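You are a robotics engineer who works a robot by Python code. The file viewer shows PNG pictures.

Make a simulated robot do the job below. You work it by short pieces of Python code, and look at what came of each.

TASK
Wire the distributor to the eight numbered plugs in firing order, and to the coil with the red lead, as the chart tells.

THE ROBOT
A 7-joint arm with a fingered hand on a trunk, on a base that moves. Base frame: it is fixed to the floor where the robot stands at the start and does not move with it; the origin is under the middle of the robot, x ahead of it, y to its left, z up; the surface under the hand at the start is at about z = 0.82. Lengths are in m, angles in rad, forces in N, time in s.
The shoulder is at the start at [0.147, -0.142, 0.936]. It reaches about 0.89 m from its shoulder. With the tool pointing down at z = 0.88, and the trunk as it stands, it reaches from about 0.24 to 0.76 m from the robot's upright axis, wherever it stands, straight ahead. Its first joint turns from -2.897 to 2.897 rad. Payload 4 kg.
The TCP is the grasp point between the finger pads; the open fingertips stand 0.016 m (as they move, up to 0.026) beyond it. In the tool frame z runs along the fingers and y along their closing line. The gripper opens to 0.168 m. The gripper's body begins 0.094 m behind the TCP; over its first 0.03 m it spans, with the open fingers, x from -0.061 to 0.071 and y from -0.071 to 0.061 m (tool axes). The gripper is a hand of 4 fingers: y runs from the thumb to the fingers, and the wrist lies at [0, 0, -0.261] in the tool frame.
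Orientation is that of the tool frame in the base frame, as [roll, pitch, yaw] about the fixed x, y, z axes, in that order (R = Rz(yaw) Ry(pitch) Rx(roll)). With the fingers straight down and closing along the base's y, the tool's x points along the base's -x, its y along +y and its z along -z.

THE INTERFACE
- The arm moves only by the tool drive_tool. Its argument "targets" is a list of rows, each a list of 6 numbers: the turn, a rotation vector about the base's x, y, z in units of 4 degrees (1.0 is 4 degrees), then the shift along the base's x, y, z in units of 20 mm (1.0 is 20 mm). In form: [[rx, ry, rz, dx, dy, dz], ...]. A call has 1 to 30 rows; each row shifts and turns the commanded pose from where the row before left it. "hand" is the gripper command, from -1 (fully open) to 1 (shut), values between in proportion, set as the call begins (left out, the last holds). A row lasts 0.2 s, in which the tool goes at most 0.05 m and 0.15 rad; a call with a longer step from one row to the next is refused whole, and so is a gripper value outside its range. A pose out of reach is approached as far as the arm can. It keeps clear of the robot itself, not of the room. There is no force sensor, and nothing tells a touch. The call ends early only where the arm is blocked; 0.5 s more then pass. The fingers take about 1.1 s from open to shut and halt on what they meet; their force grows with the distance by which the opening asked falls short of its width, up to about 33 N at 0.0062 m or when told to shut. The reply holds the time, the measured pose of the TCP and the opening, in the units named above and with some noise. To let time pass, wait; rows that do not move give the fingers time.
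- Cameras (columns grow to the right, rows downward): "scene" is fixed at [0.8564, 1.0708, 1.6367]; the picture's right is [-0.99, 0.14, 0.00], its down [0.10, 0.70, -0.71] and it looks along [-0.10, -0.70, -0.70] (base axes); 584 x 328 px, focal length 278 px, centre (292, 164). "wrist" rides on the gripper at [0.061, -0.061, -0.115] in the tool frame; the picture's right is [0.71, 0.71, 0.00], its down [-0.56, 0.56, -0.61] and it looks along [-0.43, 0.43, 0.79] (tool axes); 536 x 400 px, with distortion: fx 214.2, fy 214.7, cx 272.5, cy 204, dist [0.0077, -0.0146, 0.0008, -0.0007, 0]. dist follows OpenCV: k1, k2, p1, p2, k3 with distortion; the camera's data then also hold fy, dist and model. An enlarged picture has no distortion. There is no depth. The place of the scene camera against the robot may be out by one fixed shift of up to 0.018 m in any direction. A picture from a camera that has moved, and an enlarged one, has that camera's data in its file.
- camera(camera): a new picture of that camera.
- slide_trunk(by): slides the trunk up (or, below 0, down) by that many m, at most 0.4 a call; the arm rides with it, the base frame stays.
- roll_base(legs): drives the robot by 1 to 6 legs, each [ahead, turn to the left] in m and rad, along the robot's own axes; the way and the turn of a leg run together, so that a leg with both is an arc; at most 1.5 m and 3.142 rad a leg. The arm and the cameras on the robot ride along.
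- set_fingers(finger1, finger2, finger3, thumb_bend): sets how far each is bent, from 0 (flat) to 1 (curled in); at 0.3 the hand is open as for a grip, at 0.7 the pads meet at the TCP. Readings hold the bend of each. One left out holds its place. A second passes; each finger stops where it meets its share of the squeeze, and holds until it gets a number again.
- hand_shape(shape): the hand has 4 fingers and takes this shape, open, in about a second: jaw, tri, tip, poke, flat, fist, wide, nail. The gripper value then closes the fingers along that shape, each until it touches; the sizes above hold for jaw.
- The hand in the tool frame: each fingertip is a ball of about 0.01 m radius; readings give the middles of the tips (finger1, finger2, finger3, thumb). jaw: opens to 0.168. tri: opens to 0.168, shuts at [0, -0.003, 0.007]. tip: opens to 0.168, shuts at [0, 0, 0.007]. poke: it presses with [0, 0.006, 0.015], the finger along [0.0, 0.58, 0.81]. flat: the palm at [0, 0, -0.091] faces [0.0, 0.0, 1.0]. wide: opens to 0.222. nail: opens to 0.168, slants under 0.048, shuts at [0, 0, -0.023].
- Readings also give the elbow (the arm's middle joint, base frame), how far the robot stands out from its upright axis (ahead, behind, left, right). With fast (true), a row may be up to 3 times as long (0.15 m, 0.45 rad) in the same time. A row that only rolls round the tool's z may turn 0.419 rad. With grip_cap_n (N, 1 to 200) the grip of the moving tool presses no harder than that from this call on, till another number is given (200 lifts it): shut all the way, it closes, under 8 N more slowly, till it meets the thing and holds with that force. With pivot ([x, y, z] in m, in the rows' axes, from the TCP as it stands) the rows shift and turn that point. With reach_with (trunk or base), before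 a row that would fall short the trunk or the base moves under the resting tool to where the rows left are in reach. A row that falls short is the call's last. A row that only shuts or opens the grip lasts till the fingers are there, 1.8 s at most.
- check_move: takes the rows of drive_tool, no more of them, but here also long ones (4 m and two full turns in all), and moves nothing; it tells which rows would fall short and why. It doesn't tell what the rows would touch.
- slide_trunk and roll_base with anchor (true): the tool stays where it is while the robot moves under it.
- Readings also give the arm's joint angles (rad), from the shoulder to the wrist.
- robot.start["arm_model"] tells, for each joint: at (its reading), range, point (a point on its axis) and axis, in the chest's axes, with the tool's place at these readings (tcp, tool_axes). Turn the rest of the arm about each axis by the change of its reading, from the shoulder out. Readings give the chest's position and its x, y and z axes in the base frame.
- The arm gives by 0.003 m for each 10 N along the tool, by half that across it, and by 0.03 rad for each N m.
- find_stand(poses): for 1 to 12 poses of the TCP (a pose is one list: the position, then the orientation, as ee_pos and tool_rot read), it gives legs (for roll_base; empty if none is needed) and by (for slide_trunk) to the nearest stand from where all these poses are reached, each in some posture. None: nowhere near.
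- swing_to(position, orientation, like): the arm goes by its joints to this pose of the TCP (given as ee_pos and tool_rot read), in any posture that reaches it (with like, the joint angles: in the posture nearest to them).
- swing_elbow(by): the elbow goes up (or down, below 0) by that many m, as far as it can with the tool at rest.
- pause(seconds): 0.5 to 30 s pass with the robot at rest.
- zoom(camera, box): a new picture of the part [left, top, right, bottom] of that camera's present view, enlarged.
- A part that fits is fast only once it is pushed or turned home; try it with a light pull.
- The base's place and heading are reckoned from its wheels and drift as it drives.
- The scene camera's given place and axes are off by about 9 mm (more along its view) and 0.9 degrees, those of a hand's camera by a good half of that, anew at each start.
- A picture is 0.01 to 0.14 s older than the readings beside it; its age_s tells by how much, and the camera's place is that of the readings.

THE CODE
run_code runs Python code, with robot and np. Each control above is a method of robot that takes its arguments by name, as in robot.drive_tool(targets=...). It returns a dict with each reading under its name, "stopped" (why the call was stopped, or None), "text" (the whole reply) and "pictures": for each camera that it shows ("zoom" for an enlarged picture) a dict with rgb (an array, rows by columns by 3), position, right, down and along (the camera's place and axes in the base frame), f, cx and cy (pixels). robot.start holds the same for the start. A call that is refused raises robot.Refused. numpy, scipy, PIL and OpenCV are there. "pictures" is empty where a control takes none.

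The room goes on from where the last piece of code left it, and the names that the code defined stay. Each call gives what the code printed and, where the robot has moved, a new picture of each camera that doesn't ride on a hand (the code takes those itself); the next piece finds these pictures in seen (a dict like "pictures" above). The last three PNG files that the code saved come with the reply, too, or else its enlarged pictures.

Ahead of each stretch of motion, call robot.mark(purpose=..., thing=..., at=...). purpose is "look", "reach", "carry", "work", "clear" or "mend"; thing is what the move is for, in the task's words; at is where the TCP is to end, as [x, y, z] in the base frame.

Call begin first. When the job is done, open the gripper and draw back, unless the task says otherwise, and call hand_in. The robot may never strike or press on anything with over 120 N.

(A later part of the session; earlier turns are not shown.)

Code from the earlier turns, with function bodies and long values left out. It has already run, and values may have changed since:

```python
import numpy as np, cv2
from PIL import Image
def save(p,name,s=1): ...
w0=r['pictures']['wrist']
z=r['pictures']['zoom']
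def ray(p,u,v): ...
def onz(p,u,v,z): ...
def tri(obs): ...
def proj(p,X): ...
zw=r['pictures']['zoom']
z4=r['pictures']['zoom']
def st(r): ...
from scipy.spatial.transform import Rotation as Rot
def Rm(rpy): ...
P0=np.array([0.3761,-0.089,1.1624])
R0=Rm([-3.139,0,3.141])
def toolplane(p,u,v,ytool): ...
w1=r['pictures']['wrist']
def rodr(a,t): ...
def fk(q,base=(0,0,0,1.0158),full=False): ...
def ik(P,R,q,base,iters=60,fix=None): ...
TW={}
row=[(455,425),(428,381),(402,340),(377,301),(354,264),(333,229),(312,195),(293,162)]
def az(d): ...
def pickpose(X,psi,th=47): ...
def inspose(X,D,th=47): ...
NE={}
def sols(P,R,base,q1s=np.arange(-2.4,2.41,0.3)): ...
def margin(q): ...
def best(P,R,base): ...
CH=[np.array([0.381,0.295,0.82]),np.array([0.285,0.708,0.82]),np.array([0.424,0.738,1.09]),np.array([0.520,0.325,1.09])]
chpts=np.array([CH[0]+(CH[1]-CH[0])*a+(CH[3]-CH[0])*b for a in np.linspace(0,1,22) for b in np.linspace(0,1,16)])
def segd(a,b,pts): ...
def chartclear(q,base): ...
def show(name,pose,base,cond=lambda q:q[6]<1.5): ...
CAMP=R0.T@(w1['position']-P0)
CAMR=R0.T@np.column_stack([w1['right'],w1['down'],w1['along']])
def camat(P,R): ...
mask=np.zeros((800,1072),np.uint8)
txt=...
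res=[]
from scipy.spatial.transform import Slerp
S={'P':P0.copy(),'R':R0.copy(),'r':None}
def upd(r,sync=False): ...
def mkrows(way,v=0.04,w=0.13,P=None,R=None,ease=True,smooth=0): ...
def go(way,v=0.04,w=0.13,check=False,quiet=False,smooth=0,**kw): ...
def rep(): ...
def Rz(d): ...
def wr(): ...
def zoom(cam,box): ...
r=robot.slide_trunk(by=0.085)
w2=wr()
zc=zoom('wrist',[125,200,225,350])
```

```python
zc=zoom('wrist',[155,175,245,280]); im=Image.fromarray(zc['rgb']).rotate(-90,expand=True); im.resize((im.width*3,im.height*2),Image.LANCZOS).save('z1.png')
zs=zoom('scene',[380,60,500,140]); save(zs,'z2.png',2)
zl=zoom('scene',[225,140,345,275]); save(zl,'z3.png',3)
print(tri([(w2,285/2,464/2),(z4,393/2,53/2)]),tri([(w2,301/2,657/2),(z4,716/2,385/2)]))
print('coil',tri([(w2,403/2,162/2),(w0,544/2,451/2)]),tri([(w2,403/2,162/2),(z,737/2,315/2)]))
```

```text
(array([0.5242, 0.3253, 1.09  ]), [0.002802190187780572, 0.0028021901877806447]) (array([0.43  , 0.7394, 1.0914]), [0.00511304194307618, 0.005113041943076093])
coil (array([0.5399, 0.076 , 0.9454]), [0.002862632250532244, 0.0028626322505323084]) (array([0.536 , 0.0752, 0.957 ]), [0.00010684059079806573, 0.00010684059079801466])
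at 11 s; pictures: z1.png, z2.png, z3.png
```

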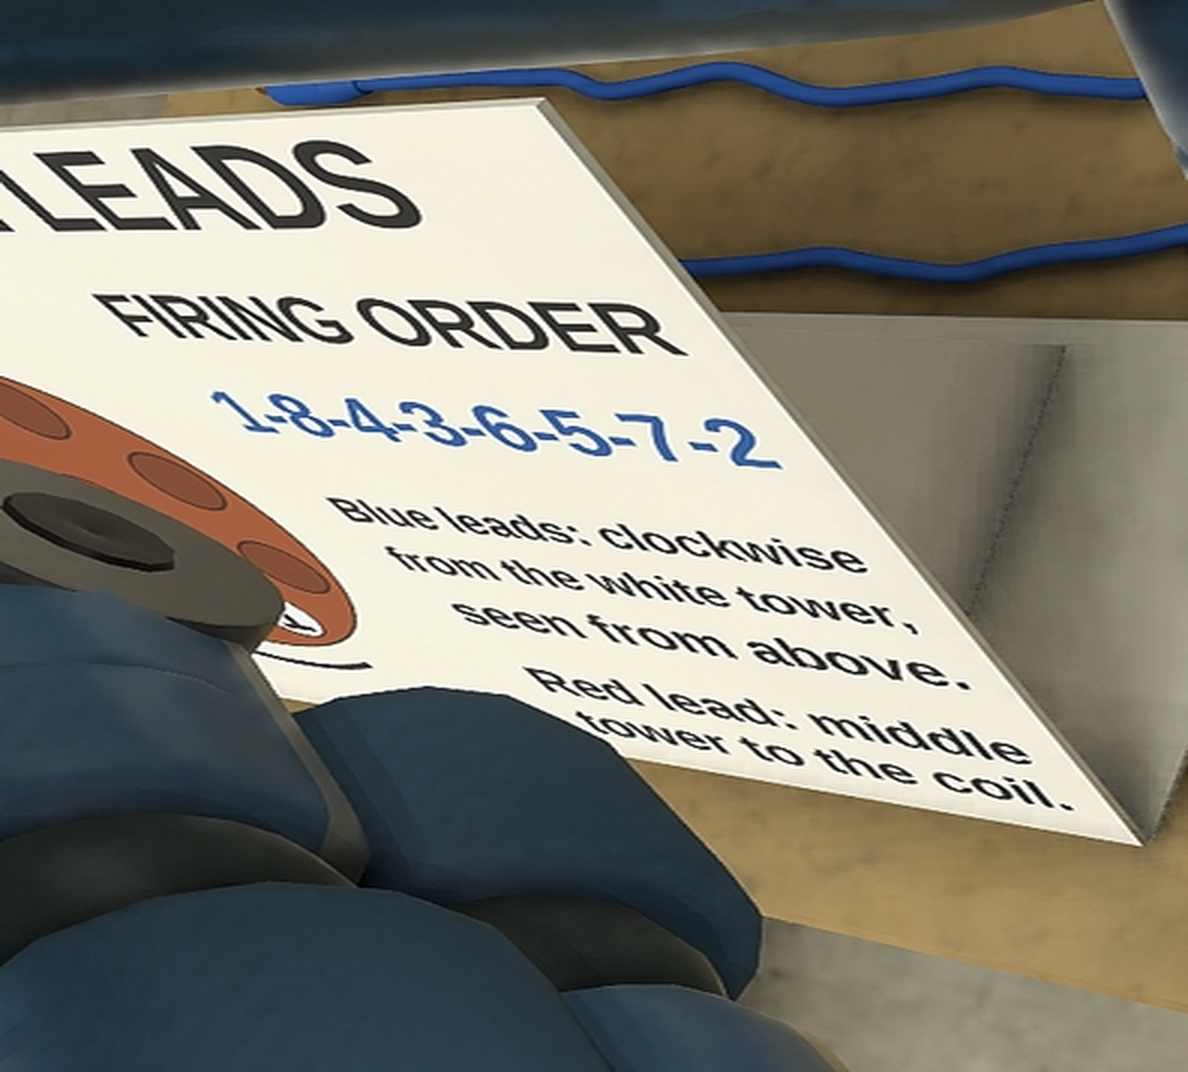

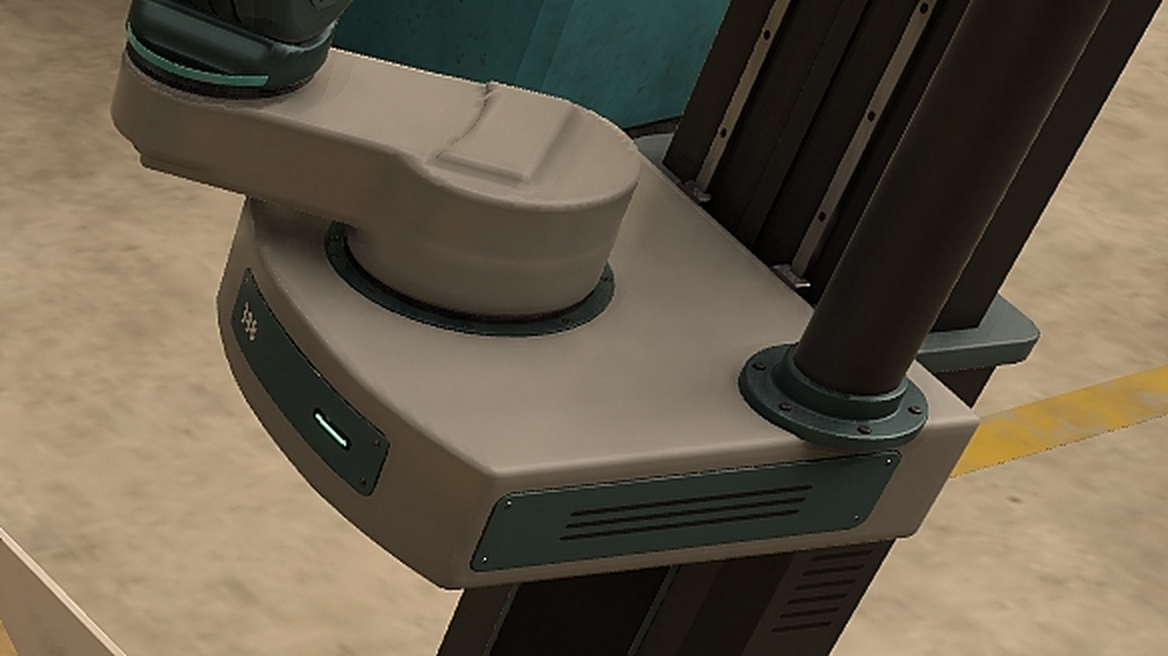

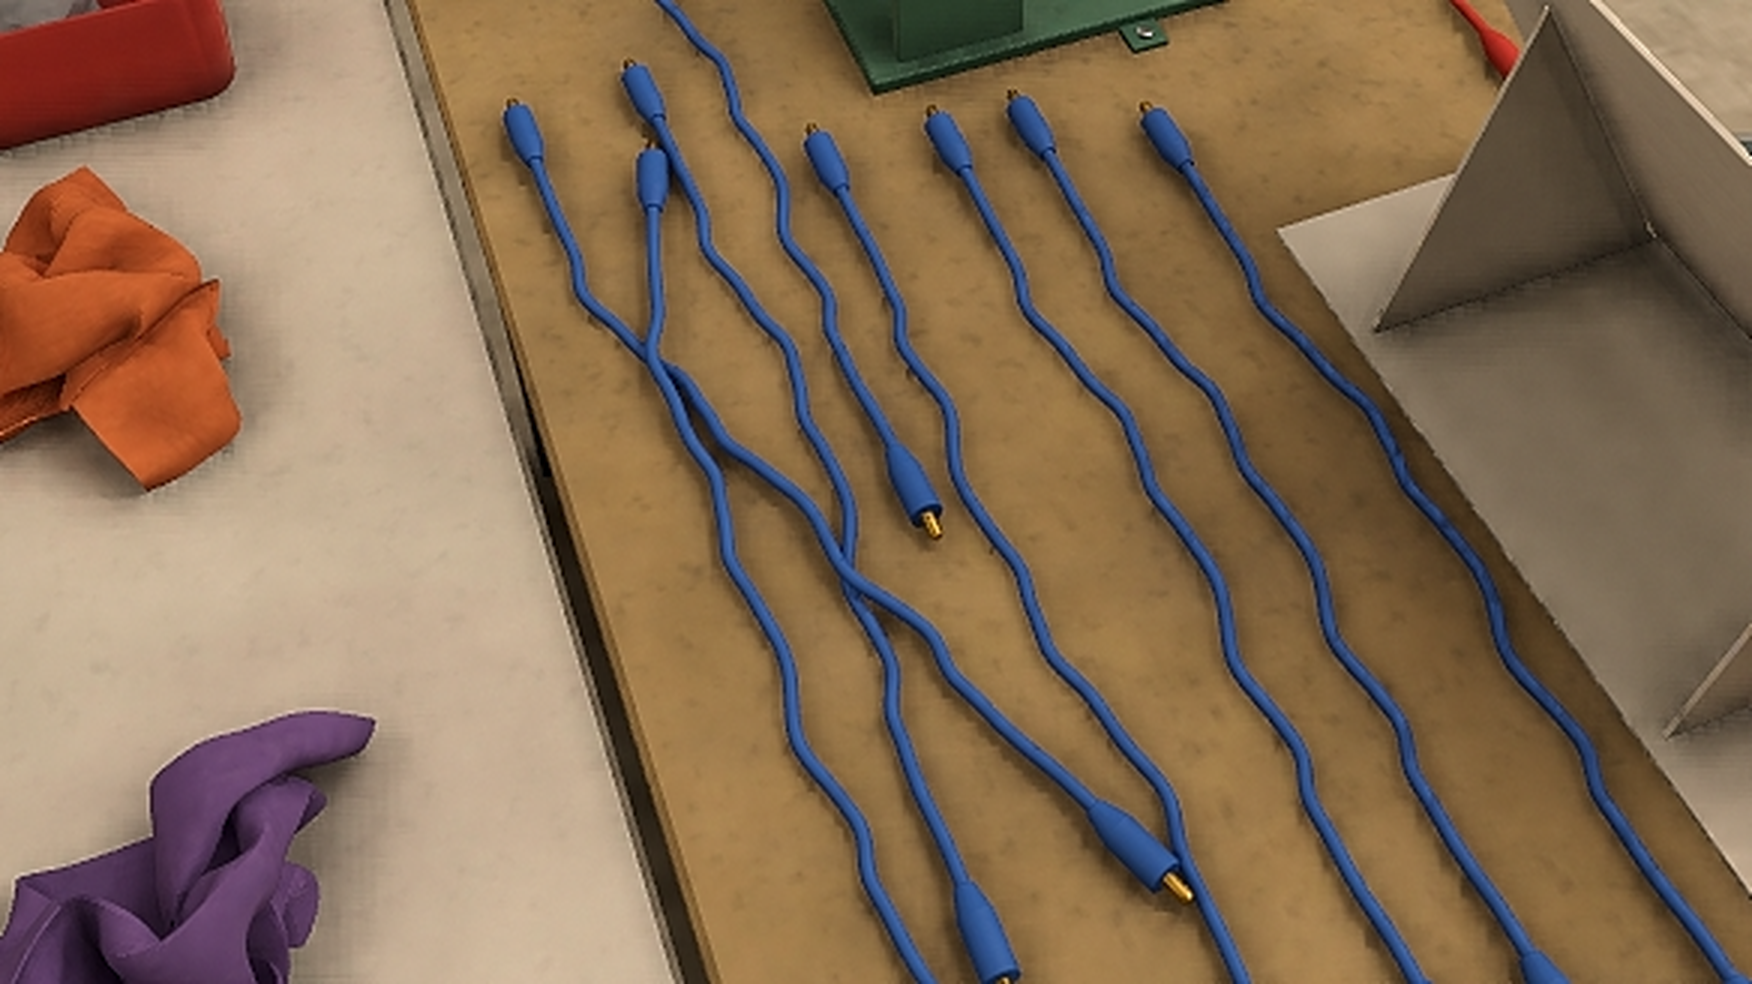

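```python
from scipy import ndimage as ndi
from scipy.optimize import least_squares
CAL={'wrist':np.zeros(6),'scene':np.zeros(6)}
def cal(p,d=None):
    kind='scene' if p['position'][2]>1.6 else 'wrist'
    d=CAL[kind] if d is None else d
    C=np.column_stack([p['right'],p['down'],p['along']]); U,_,Vt=np.linalg.svd(C); C=U@Vt
    o=dict(p); o['position']=np.array(p['position'])+C@d[:3]; C=C@Rot.from_rotvec(d[3:]).as_matrix()
    o['right'],o['down'],o['along']=C.T; o['kind']=kind
    return o
def projn(p,X):
    X=np.asarray(X,float)-p['position']; z=X@p['along']
    return np.stack([p['f']*(X@p['right'])/z+p['cx'],p.get('fy',p['f'])*(X@p['down'])/z+p['cy']],-1)
def rectify(p,X,half=0.02,res=0.0002):
    n=int(round(half/res)); g=np.arange(-n,n+1)*res
    G=np.stack(np.broadcast_arrays(X[0]-g[:,None],X[1]-g[None,:],X[2]),-1)  # up = +x, left = +y
    uv=projn(p,G).astype(np.float32)
    return cv2.remap(p['rgb'].astype(np.uint8),uv[...,0],uv[...,1],cv2.INTER_CUBIC),G,uv
def findhole(p,X,search=0.008,res=0.0002):
    pc=cal(p); im,G,uv=rectify(pc,X,0.02,res); I=im.astype(np.float32).min(2)
    k=np.arange(-25,26)*res; rr=np.hypot(k[:,None],k[None,:])
    a=((rr>0.0035)&(rr<0.0044)).astype(np.float32); b=((rr>0.0015)&(rr<0.0030)).astype(np.float32)
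    sc=cv2.filter2D(I,-1,a/a.sum()-b/b.sum()); sc=cv2.GaussianBlur(sc,(0,0),1)
    sc[np.linalg.norm(G-X,axis=-1)>search]=-99
    i,j=np.unravel_index(sc.argmax(),sc.shape); im=im.copy(); cv2.circle(im,(int(j),int(i)),2,(0,255,0),-1)
    return uv[i,j].astype(float),G[i,j],float(sc[i,j]),im
SO={k:v.copy() for k,v in TW.items()}
for i,a in enumerate(row): SO[str(i+1)]=onz(z,a[0]/2,a[1]/2,0.929)
SO['coil']=np.array([0.536,0.072,0.955])
def zoomat(cam,X,k=6,ref=None):
    ref=ref or (robot.start['pictures']['scene'] if cam=='scene' else wr())
    u,v=proj(cal(ref),X); W,H=(584,328) if cam=='scene' else (536,400)
    w,h=W/k/2,H/k/2; u=np.clip(u,w,W-w); v=np.clip(v,h,H-h)
    return zoom(cam,[u-w,v-h,u+w,v+h])
def montage(ims,name,cols=6):
    h=max(i.shape[0] for i in ims); w=max(i.shape[1] for i in ims); n=len(ims); cols=min(cols,n); rows=-(-n//cols)
    M=np.zeros((rows*h,cols*w,3),np.uint8)
    for k,i in enumerate(ims): M[(k//cols)*h:(k//cols)*h+i.shape[0],(k%cols)*w:(k%cols)*w+i.shape[1]]=i
    Image.fromarray(M).save(name)
OBS=[]
def lean(p): return {k:v for k,v in p.items() if k!='rgb'}
ims=[]
zcap=zoomat('scene',SO['C']); zrow=zoomat('scene',(SO['4']+SO['5'])/2); zcoil=zoomat('scene',SO['coil'])
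for k in SO:
    p=zcap if k in TW else (zcoil if k=='coil' else zrow)
    uv,X,sc,im=findhole(p,SO[k]); OBS.append((lean(p),k,uv)); ims.append(im); print(k,X,round(sc))
for k in TW:
    uv,X,sc,im=findhole(zw,SO[k]); OBS.append((lean(zw),k,uv)); ims.append(im); print(k,X,round(sc))
for k in ['coil','1','2']:
    p=zoomat('wrist',SO[k]); uv,X,sc,im=findhole(p,SO[k],0.012); OBS.append((lean(p),k,uv)); ims.append(im); print(k,X,round(sc),p['position'],p['along'])
montage(ims,'z1.png',8)
a=onz(zs,492/2,473/2,0.94); print(a,[ (zz,onz(zs,447/2,588/2,zz)) for zz in (0.85,0.86,0.87,0.88)])
```

```text
W [ 0.5482 -0.134   0.9622] 92
a [ 0.5389 -0.0989  0.9621] 76
b [ 0.5579 -0.0684  0.9618] 73
c [ 0.5925 -0.061   0.9609] 70
d [ 0.6226 -0.0804  0.9604] 70
e [ 0.6306 -0.1157  0.9603] 67
f [ 0.6116 -0.1467  0.9604] 65
g [ 0.5766 -0.1548  0.9609] 72
C [ 0.5846 -0.1079  0.9668] 71
1 [0.7326 0.13   0.929 ] 79
2 [0.744  0.0804 0.929 ] 77
3 [0.7553 0.0303 0.929 ] 72
4 [ 0.7666 -0.0192  0.929 ] 70
5 [ 0.7779 -0.0691  0.929 ] 68
6 [ 0.7893 -0.1191  0.929 ] 69
7 [ 0.8006 -0.1689  0.929 ] 60
8 [ 0.812  -0.2192  0.929 ] 68
coil [0.5352 0.0724 0.955 ] 80
W [ 0.5444 -0.1302  0.9622] 95
a [ 0.5375 -0.0969  0.9621] 67
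b [ 0.5575 -0.0668  0.9618] 63
c [ 0.5931 -0.06    0.9609] 57
d [ 0.6232 -0.0792  0.9604] 51
e [ 0.6304 -0.1141  0.9603] 51
f [ 0.6104 -0.1433  0.9604] 55
g [ 0.575  -0.151   0.9609] 65
C [ 0.5842 -0.1049  0.9668] 57
coil [0.5376 0.0782 0.955 ] 67 [ 0.4639 -0.034   1.3654] [-0.3104  0.5307 -0.7886]
1 [0.7392 0.1378 0.929 ] 63 [ 0.4639 -0.034   1.3654] [-0.3104  0.5307 -0.7886]
2 [0.7494 0.088  0.929 ] 60 [ 0.4639 -0.034   1.3654] [-0.3104  0.5307 -0.7886]
[0.1415 0.1785 0.94  ] [(0.85, array([0.1265, 0.1623, 0.85  ])), (0.86, array([0.1358, 0.1739, 0.86  ])), (0.87, array([0.1451, 0.1854, 0.87  ])), (0.88, array([0.1544, 0.197 , 0.88  ]))]
at 11 s; pictures: z1.png
```

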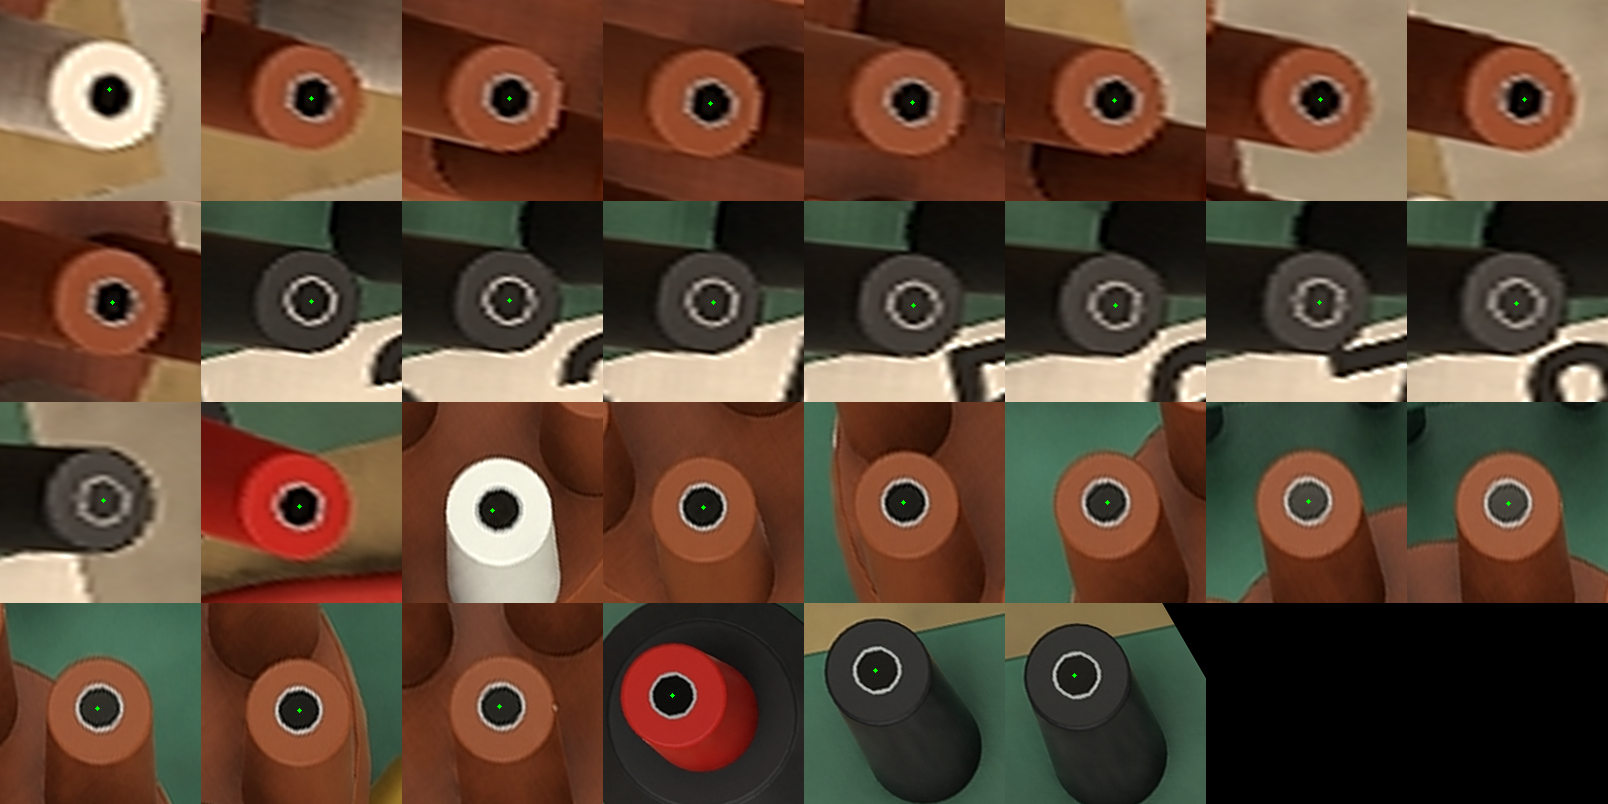

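```python
def findhole(p,X,search=0.008,res=0.0002):
    pc=cal(p); im,G,uv=rectify(pc,X,0.02,res); I=im.astype(np.float32).min(2)
    k=np.arange(-30,31)*res; rr=np.hypot(k[:,None],k[None,:])
    a=((rr>0.0041)&(rr<0.0049)).astype(np.float32); b=((rr>0.0026)&(rr<0.0038)).astype(np.float32)
    sc=cv2.filter2D(I,-1,a/a.sum()-b/b.sum()); sc=cv2.GaussianBlur(sc,(0,0),1)
    s2=sc.copy(); s2[np.linalg.norm(G-X,axis=-1)>search]=-99
    i,j=np.unravel_index(s2.argmax(),sc.shape)
    di=0.5*(sc[i-1,j]-sc[i+1,j])/(sc[i-1,j]-2*sc[i,j]+sc[i+1,j]-1e-9); dj=0.5*(sc[i,j-1]-sc[i,j+1])/(sc[i,j-1]-2*sc[i,j]+sc[i,j+1]-1e-9)
    Y=G[i,j]-np.array([np.clip(di,-1,1)*res,np.clip(dj,-1,1)*res,0])
    im=im.copy(); cv2.circle(im,(int(j),int(i)),2,(0,255,0),-1)
    return projn(pc,Y),Y,float(sc[i,j]),im
OBS=[]; EP=0
for k in SO:
    p=zcap if k in TW else (zcoil if k=='coil' else zrow)
    uv,X,sc,im=findhole(p,SO[k]); OBS.append((lean(p),k,uv,0))
for k in TW:
    uv,X,sc,im=findhole(zw,SO[k]); OBS.append((lean(zw),k,uv,0))
for k in ['coil','1','2']:
    p=zoomat('wrist',SO[k]); uv,X,sc,im=findhole(p,SO[k],0.012); OBS.append((lean(p),k,uv,0))
robot.mark(purpose='reach',thing='first blue lead',at=[0.6,0.2,1.0])
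r=robot.roll_base(legs=[[0.12,0]]); upd(r,True); rep(); EP=1
Ph,Rh=pickpose((0.605,0.215,0.99),284,90)
go([(Ph,Rh)],check=True)
w3=wr(); save(w3,'z1.png',2)
```

```text
t 12.7 pos [0.5369 0.0391 1.2486] err mm [0. 0. 0.] deg [0. 0. 0.] q [ 0.75 -1.32  0.    1.16  0.    1.99 -2.31] base [0.1217 0.0003 0.002  1.0993] bend [0.89, 0.5, 1.0, 0.5]
9 every row is in reach
fingertips at the last pose, as now bent (base frame): [[0.602, 0.233, 1.026], [0.557, 0.203, 0.991], [0.612, 0.194, 1.054], [0.657, 0.228, 0.991]]
at 13 s; pictures: scene, z1.png
```

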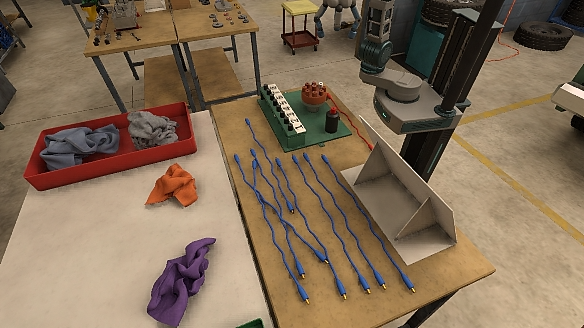

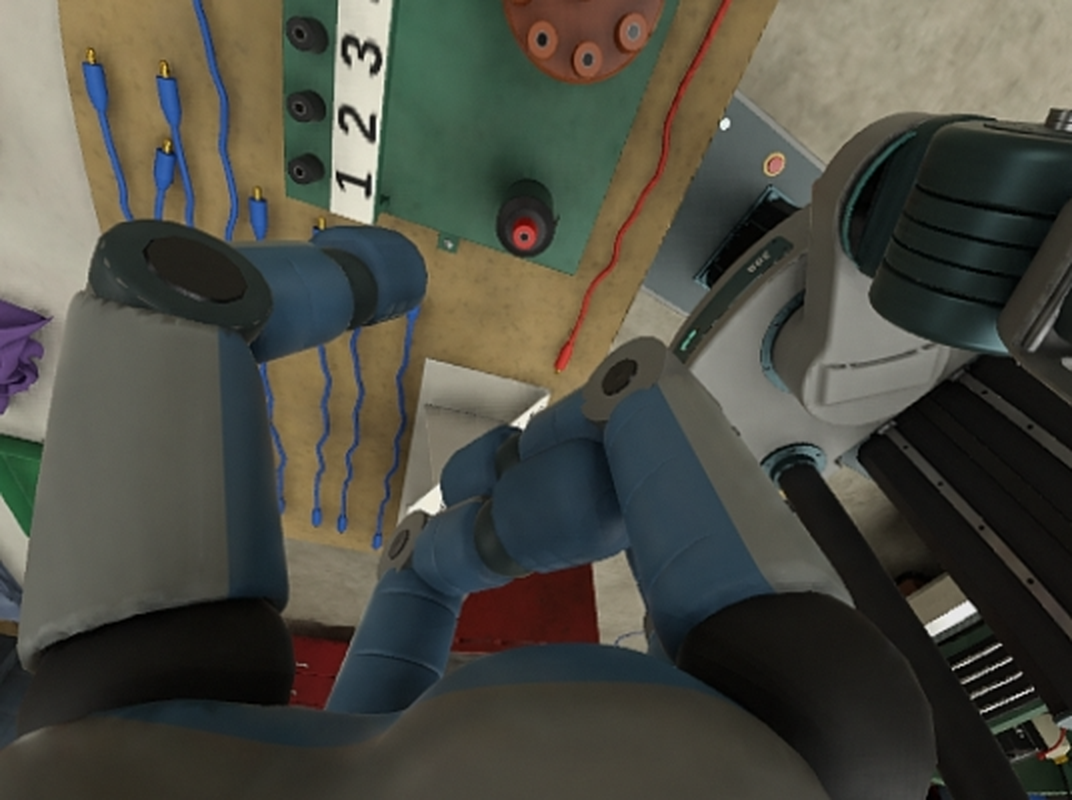

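```python
def harvest(keys,search=0.012,minsc=35,show=True,ref=None):
    ref=ref or wr(); ims=[]
    for k in keys:
        u,v=proj(cal(ref),SO[k])
        if not(8<u<528 and 8<v<392): continue
        p=zoomat('wrist',SO[k],ref=ref); uv,X,sc,im=findhole(p,SO[k],search); ims.append(im)
        print(k,np.round((X-SO[k])*1000,1),round(sc),'' if sc>minsc else 'skipped')
        if sc>minsc: OBS.append((lean(p),k,uv,EP))
    return ims
ims=harvest(['a','b','c','d','coil','1','2','3'],ref=w3); montage(ims,'z1.png',8)
r=robot.set_fingers(finger1=0.89,finger2=0.6,thumb_bend=0.6); st(r)
Ph,Rh=pickpose((0.605,0.225,0.935),284,90)
go([((0.595,0.16,1.10),Rh),(Ph,Rh)],smooth=1)
w4=wr(); save(w4,'z2.png',2)
zz=zoom('scene',[270,20,420,190]); save(zz,'z3.png',2)
```

```text
a [-0.   6.8  0. ] 41 
b [0.3 6.3 0. ] 70 
c [-0.7  6.   0. ] 93 
coil [1.7 3.5 0. ] 81 
1 [4.6 1.6 0. ] 107 
2 [3.5 2.1 0. ] 106 
3 [1.9 2.  0. ] 106 
t 13.6 stopped None pos [0.5371, 0.0391, 1.2484] rot [3.14, -0.002, -1.832] gap 0.0313 bend [0.87, 0.6, 1.0, 0.6] 
 tips [[-0.0155, 0.0002, -0.0246], [0.0003, 0.0315, 0.0066], [0.0229, 0.0003, -0.0548], [0.0, -0.0299, 0.0069]] 
 q [0.747, -1.316, 0.0, 1.157, 0.0, 1.988, -2.313] base [0.1215, 0.0003, 0.002] chest [0.118, -0.0005, 1.0992]
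t 16.3 pos [0.6066 0.2247 0.9422] err mm [ 1.6 -0.3  0.2] deg [-0.19  0.05  0.08] q [ 0.61 -1.44  0.54  1.53  0.    1.08 -2.56] base [0.1215 0.0003 0.002  1.0993] bend [0.87, 0.6, 1.0, 0.6]
at 16 s; pictures: scene, z1.png, z2.png, z3.png
```

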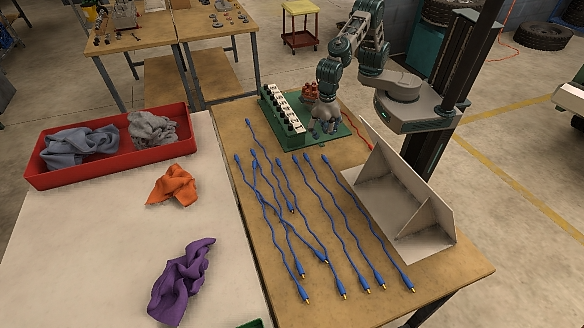

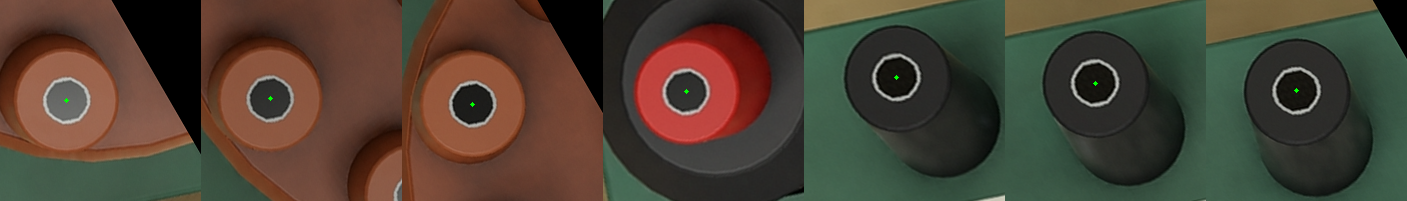

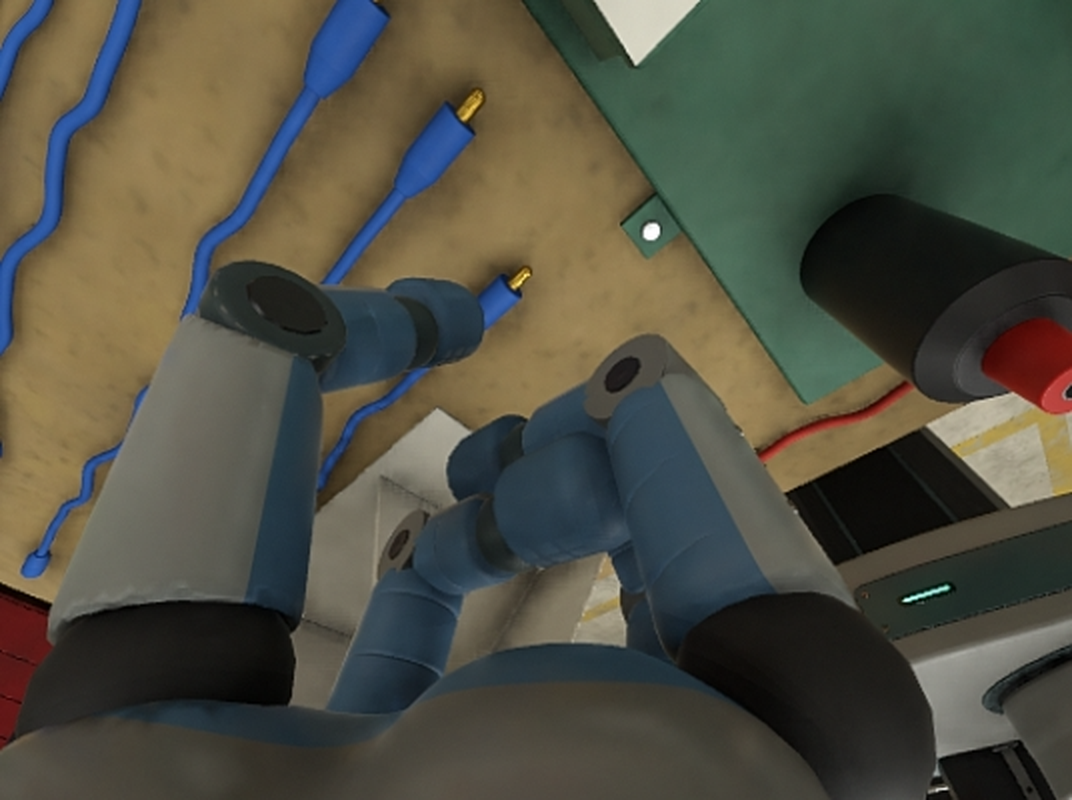

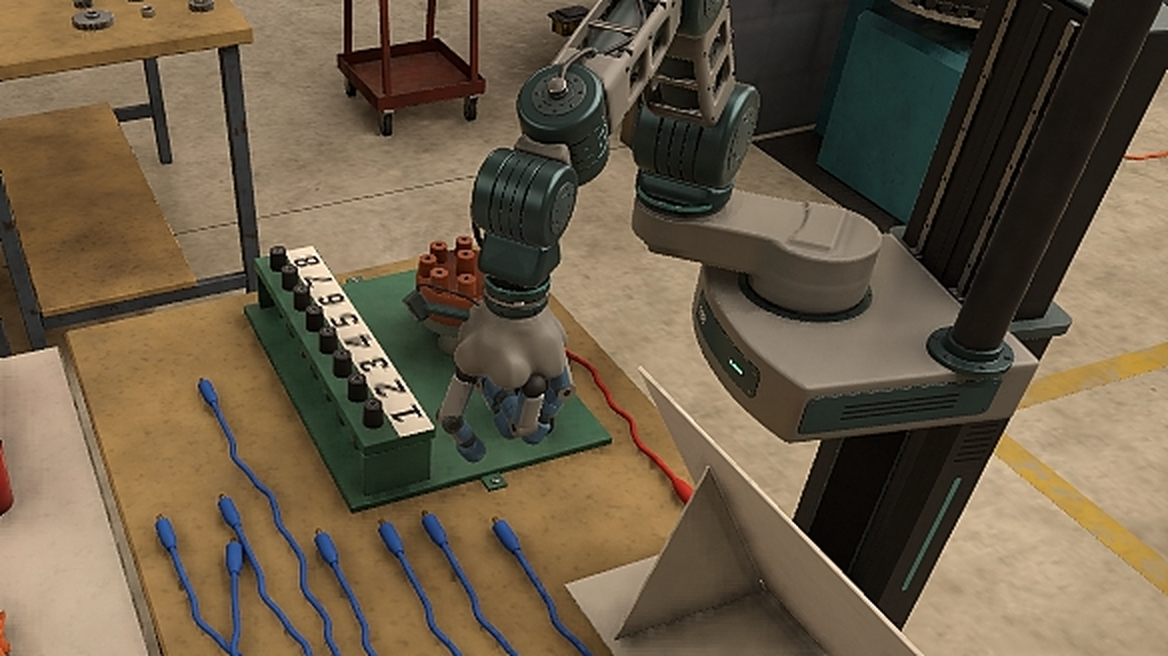

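```python
DIM=dict(R=0.0087,Lc=0.030,Lt=0.044,Rt=0.0048,Lp=0.0145,rp=0.0034)
def colmap(p,col):
    I=cv2.GaussianBlur(p['rgb'].astype(np.float32),(0,0),0.7); r,g,b=I[...,0],I[...,1],I[...,2]
    if col=='blue': return (b-1.0*g-0.25*(b+4))/(b+25)*4   # >0 on the boot
    return (r-2.9*np.maximum(g,b)-3)/(r+25)*3
def frame(a):
    a=a/np.linalg.norm(a); e=np.cross(a,[0.3,0.5,0.81]); e/=np.linalg.norm(e); return a,e,np.cross(a,e)
def bootsil(pc,F,a,D=None,step=3.0):
    D=D or DIM; a,e1,e2=frame(a); t=np.linspace(0,2*np.pi,48,endpoint=False)
    loc=np.array([(k,x) for k in range(3) for x in t]); 
    pts=bootpts(F,a,e1,e2,loc,D); uv=projn(pc,pts)
    h=cv2.convexHull(uv.astype(np.float32),returnPoints=False).ravel(); c=uv[h].mean(0); out=[]
    for i,j in zip(h,np.roll(h,-1)):
        d=uv[j]-uv[i]; L=np.linalg.norm(d)
        if L<1e-6 or (loc[i,0]==2 and loc[j,0]==2): continue
        n=np.array([d[1],-d[0]])/L; n*=np.sign(n@(uv[i]-c)); m=max(1,int(L/step))
        for s in (np.arange(m)+0.5)/m: out.append((loc[i,0],loc[i,1],loc[j,0],loc[j,1],s,n[0],n[1]))
    return np.array(out)
def bootpts(F,a,e1,e2,loc,D):
    k=loc[:,0].astype(int); s=np.array([0,D['Lc'],D['Lt']])[k]; r=np.array([D['R'],D['R'],D['Rt']])[k]
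    return F-s[:,None]*a+r[:,None]*(np.cos(loc[:,1:2])*e1+np.sin(loc[:,1:2])*e2)
def silpts(F,a,sil,D):
    a,e1,e2=frame(a); return bootpts(F,a,e1,e2,sil[:,0:2],D)*(1-sil[:,4:5])+bootpts(F,a,e1,e2,sil[:,2:4],D)*sil[:,4:5]
def edges(pc,M,F,a,rng_m,D,col):
    sil=bootsil(pc,F,a,D); uv=projn(pc,silpts(F,a,sil,D)); n=sil[:,5:7]
    ppm=pc['f']/((F-pc['position'])@pc['along']); Rr=max(3,rng_m*ppm); ts=np.arange(-Rr-3,Rr+3.01,0.5)
    Q=uv[:,None,:]+ts[None,:,None]*n[:,None,:]
    V=ndi.map_coordinates(M,[Q[...,1],Q[...,0]],order=1,cval=np.nan)
    I=np.stack([ndi.map_coordinates(pc['rgb'][...,c].astype(np.float32),[Q[...,1],Q[...,0]],order=1) for c in range(3)],-1)
    keep=[];E=[]
    for i in range(len(uv)):
        v=V[i]; c=[j for j in np.where((v[:-1]>0)&(v[1:]<=0))[0] if 5<=j<len(ts)-7 and np.all(v[j-4:j]>0) and np.all(v[j+1:j+5]<=0)]
        if not c: continue
        j=min(c,key=lambda j:abs(ts[j])); o=I[i,j+6]
        if o[2]>1.12*o[1] and o[2]>1.4*o[0]: continue   # a finger lies there
        w=I[i,j-5:j+7]; dv=w[0]-w[-1]; al=np.clip((w-w[-1])@dv/(dv@dv+1e-6),0,1); t=ts[j-5]+0.5*(al.sum()-0.5)
        keep.append(i); E.append(uv[i]+t*n[i])
    return sil[keep],np.array(E).reshape(-1,2),ppm
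def fitplug(pics,F,a,col='blue',prior=None,rngs=(0.006,0.004,0.002,0.001,0.001),dims=False,verbose=True):
    pcs=[cal(p) for p in pics]; Ms=[colmap(p,col) for p in pics]; F=np.array(F,float); a=np.array(a,float); a/=np.linalg.norm(a); D=dict(DIM)
    for rg in rngs:
        dat=[edges(pc,M,F,a,rg,D,col) for pc,M in zip(pcs,Ms)]; _,e1,e2=frame(a)
        def unp(x):
            aa=a+x[3]*e1*30+x[4]*e2*30; DD=dict(D)
            if dims:
                for i,k in enumerate(['R','Lc','Lt','Rt']): DD[k]=D[k]+x[5+i]
            return F+x[:3],aa/np.linalg.norm(aa),DD
        def res(x):
            f,aa,DD=unp(x); o=[]
            for pc,(sil,E,ppm) in zip(pcs,dat):
                if len(E): o.append(((projn(pc,silpts(f,aa,sil,DD))-E)*sil[:,5:7]).sum(1)/ppm/(rg*0.25))
            o.append(x/0.01)
            return np.concatenate(o)
        def allres(x):
            r=res(x); r=np.sign(r)*np.sqrt(np.log1p(r*r))
            return np.r_[r,prior(*unp(x)[:2])] if prior else r
        s=least_squares(allres,np.zeros(9 if dims else 5),x_scale=0.001,diff_step=None,max_nfev=30); F,a,D=unp(s.x)
    info=[]
    for pc,M in zip(pcs,Ms):
        sil,E,ppm=edges(pc,M,F,a,0.001,D,col)
        rr=((projn(pc,silpts(F,a,sil,D))-E)*sil[:,5:7]).sum(1)/ppm*1000 if len(E) else np.array([9.])
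        info.append((len(E),round(float(np.median(np.abs(rr))),2)))
    if verbose: print('F',F,'a',a,'n,res',info,{k:round(v,4) for k,v in D.items()} if dims else '')
    return F,a
def overlay(p,F,a,half=0.045,size=400,extra=()):
    pc=cal(p); ppm=pc['f']/((F-pc['position'])@pc['along']); c=projn(pc,F-0.008*a); s=size/(2*half*ppm)
    A=np.array([[s,0,size/2-s*c[0]],[0,s,size/2-s*c[1]]]); im=cv2.warpAffine(p['rgb'].astype(np.uint8),A,(size,size),flags=cv2.INTER_CUBIC)
    T=lambda X:(projn(pc,X)-c)*s+size/2
    for u in T(silpts(F,a,bootsil(pc,F,a,step=8/s),DIM)): cv2.circle(im,(int(round(u[0]*8)),int(round(u[1]*8))),6,(255,255,0),-1,cv2.LINE_AA,3)
    u=T(F+a*(DIM['Lp']-DIM['rp'])); cv2.circle(im,(int(u[0]*8),int(u[1]*8)),int(DIM['rp']*ppm*s*8),(0,255,255),1,cv2.LINE_AA,3)
    for X in extra:
        u=T(np.array(X)); cv2.drawMarker(im,(int(round(u[0])),int(round(u[1]))),(255,0,255),cv2.MARKER_CROSS,9,1)
    return im
def ontable(zc,sz=0.0001): return lambda F,a:np.array([(F[2]-zc)/sz,a[2]/0.002])
ims=[];PB={}
for k,uv in [('B',(459,117)),('A',(511,289))]:
    F0=onz(w4,uv[0]/2,uv[1]/2,0.829); pw=zoomat('wrist',F0-0.012*az(NE[k][1]),ref=w4); ps=zoomat('scene',F0)
    F,a=fitplug([pw],F0,az(NE[k][1]),prior=ontable(0.829),dims=(k=='B')); ims.append(overlay(pw,F,a))
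    F2,a2=fitplug([ps],NE[k][0]*[1,1,0]+[0,0,0.829]+0.024*az(NE[k][1]),az(NE[k][1]),prior=ontable(0.829),rngs=(0.012,0.008,0.004,0.002,0.002)); ims.append(overlay(ps,F2,a2))
    PB[k]=(pw,ps,F,a,F2,a2)
montage(ims,'z1.png',4)
```

```text
F [0.687  0.2207 0.829 ] a [ 0.2008 -0.9796  0.    ] n,res [(210, 0.01)] {'R': np.float64(0.0086), 'Lc': np.float64(0.0283), 'Lt': np.float64(0.0436), 'Rt': np.float64(0.0048), 'Lp': 0.0145, 'rp': 0.0034}
F [0.6825 0.2167 0.829 ] a [ 0.2049 -0.9788 -0.0003] n,res [(57, 0.22)] 
F [0.6113 0.2445 0.829 ] a [ 0.1981 -0.9802  0.0003] n,res [(98, 0.12)] 
F [0.607  0.2374 0.829 ] a [ 0.2236 -0.9747 -0.0003] n,res [(59, 0.28)]
at 16 s; pictures: z1.png
```

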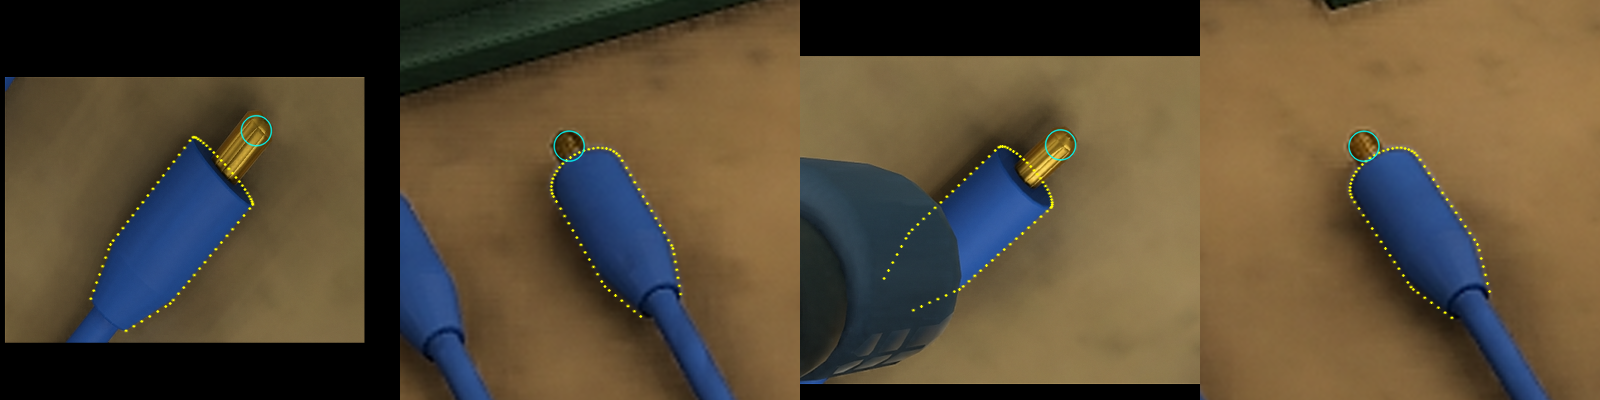

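```python
DIM.update(R=0.0086,Lc=0.0283,Lt=0.0436,Rt=0.0048,Lp=0.0155,rp=0.003)
FREE={}
for k,(pw,ps,F,a,F2,a2) in PB.items():
    F,a=fitplug([pw],F,a,prior=ontable(0.829)); F2,a2=fitplug([ps],F2,a2,prior=ontable(0.829),rngs=(0.003,0.002,0.002))
    OBS.append((lean(pw),'p'+k,projn(cal(pw),F),1)); OBS.append((lean(ps),'p'+k,projn(cal(ps),F2),0)); FREE['p'+k]=F.copy()
# more table plugs seen from w3's place are not kept; the coil from here
ims=harvest(['coil'],ref=w4)
RING=['W','a','b','c','d','e','f','g']
def structure(s):
    o={}
    for i,k in enumerate(RING): t=s[4]-i*np.pi/4; o[k]=np.array([s[0]+s[3]*np.cos(t),s[1]+s[3]*np.sin(t),s[2]])
    o['C']=np.array([s[0],s[1],s[5]])
    for i in range(8): o[str(i+1)]=np.array([s[6]+i*s[9]*np.cos(s[10]),s[7]+i*s[9]*np.sin(s[10]),s[8]])
    o['coil']=s[11:14].copy(); return o
ST=np.array([0.584,-0.105,0.961,0.047,np.radians(214),0.966,0.735,0.131,0.929,0.051,np.radians(-77.5),0.537,0.074,0.955])
TAB=[0.8205]; EPT={0:np.zeros(4),1:np.zeros(4)}
def eptf(X,e):  # world -> odometry frame of that stand
    c=np.array([0.6,0,0]); return (np.asarray(X)-c)@rodr([0,0,1],e[2]).T+c+np.array([e[0],e[1],e[3]])
def BA(verbose=True):
    global ST,SO
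    fk_=list(FREE); eps=[e for e in EPT if e!=1]
    x0=np.r_[CAL['wrist'],CAL['scene'],ST,TAB[0],np.concatenate([FREE[k] for k in fk_]),np.concatenate([EPT[e] for e in eps])]
    pics={}
    def unp(x):
        pts=structure(x[12:26]); n=27
        for k in fk_: pts[k]=x[n:n+3]; n+=3
        E={1:np.zeros(4)}
        for e in eps: E[e]=x[n:n+4]; n+=4
        return pts,E
    def errs(x):
        pts,E=unp(x); o=[]
        for p,k,uv,e in OBS:
            sc=p['position'][2]>1.6; pc=cal(p,x[6:12] if sc else x[:6]); X=pts[k] if sc else eptf(pts[k],E[e])
            dist=(X-pc['position'])@pc['along']; o.append((projn(pc,X)-uv)/pc['f']*dist)
        return np.array(o),pts,E
    sg=np.array([0.0004 if o[0]['position'][2]>1.6 else 0.0007 for o in OBS])
    def res(x):
        o,pts,E=errs(x); r=(o/sg[:,None]).ravel(); r=np.sign(r)*np.sqrt(4*np.log1p(r*r/4))
        return np.r_[r,x[:3]/0.003,x[3:6]/0.006,x[6:9]/0.012,x[9:12]/0.012,(x[26]-0.82)/0.004,[(pts[k][2]-x[26]-DIM['R'])/0.0003 for k in fk_ if k[0]=='p'],np.concatenate([E[e]/np.array([0.004,0.004,0.006,0.001]) for e in eps])]
    s=least_squares(res,x0,x_scale=0.001,max_nfev=20); x=s.x
    CAL['wrist']=x[:6];CAL['scene']=x[6:12];ST=x[12:26];TAB[0]=x[26]
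    o,pts,E=errs(x); EPT.update(E)
    for k in fk_: FREE[k]=pts[k]
    SO={k:eptf(v,EPT[EP]) for k,v in structure(ST).items()}
    sd=np.sqrt(np.diag(np.linalg.inv(s.jac.T@s.jac)))
    if verbose:
        print('wrist',CAL['wrist'],'+-',sd[:6]); print('scene',CAL['scene']); print('ST',ST,'\n +-',sd[12:26]); print('table',TAB,sd[26],'EPT',EPT[EP],EPT[0])
        print('rms mm',np.sqrt((o**2).mean())*1000,'worst',[(OBS[i][1],i,np.round(o[i]*1000,1)) for i in np.argsort(-np.linalg.norm(o,axis=1))[:5]])
BA()
pw,ps=PB['A'][:2]
FA,aA=fitplug([pw],FREE['pA'],PB['A'][3],prior=ontable(TAB[0]+DIM['R']))
# fingertips as the cameras see them
r=S['r']; tips=[S['Pm']+S['Rm']@np.array(t) for t in r['fingertips']]
pz=zoomat('scene',S['Pm']); im=cv2.resize(pz['rgb'],None,fx=2,fy=2,interpolation=cv2.INTER_CUBIC)
def balls(im,p,tips,s=2,rad=0.01):
    pc=cal(p)
    for X in tips:
        u=(projn(pc,X)+0.5)*s-0.5; cv2.circle(im,(int(u[0]),int(u[1])),int(rad*pc['f']/((X-pc['position'])@pc['along'])*s),(255,255,0),1)
    return im
Image.fromarray(balls(im,pz,tips)).save('z1.png')
pz=zoomat('wrist',S['Pm'],k=2.5,ref=w4); im=cv2.resize(pz['rgb'],None,fx=2,fy=2,interpolation=cv2.INTER_CUBIC); Image.fromarray(balls(im,pz,tips)).save('z2.png')
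```

```text
F [0.687  0.2207 0.829 ] a [ 0.2009 -0.9796 -0.0001] n,res [(210, 0.02)] 
F [0.6826 0.2166 0.829 ] a [ 0.2183 -0.9759 -0.0002] n,res [(56, 0.16)] 
F [0.6114 0.2444 0.829 ] a [ 0.205  -0.9788  0.0001] n,res [(97, 0.05)] 
F [0.6071 0.2373 0.829 ] a [ 0.2263 -0.974  -0.0002] n,res [(57, 0.18)] 
wrist [ 0.0043  0.0006  0.0005  0.0035  0.0068 -0.0009] +- [0.0018 0.002  0.0024 0.0031 0.0036 0.0046]
scene [-0.006  -0.0107  0.0025 -0.0086  0.0038  0.0217]
ST [ 0.5788 -0.1033  0.9581  0.0465  3.7411  0.964   0.7308  0.1303  0.9292  0.0507 -1.3638  0.5315  0.0727  0.9496] 
 +- [0.0012 0.0013 0.0028 0.0003 0.0052 0.0028 0.0016 0.0018 0.0028 0.0003 0.0045 0.0011 0.0012 0.0027]
table [np.float64(0.8194166236466532)] 0.0030035233281501925 EPT [0. 0. 0. 0.] [0.0013 0.0034 0.0017 0.0003]
rms mm 0.12413520222638924 worst [('pB', np.int64(37), array([0.1, 0.5])), ('pA', np.int64(39), array([-0.1, -0.4])), ('1', np.int64(34), array([-0.2,  0.4])), ('2', np.int64(29), array([ 0.2, -0.2])), ('g', np.int64(25), array([-0.1,  0.2]))]
F [0.6082 0.2395 0.828 ] a [ 0.2092 -0.9779  0.0001] n,res [(99, 0.03)]
at 16 s; pictures: z1.png, z2.png
```

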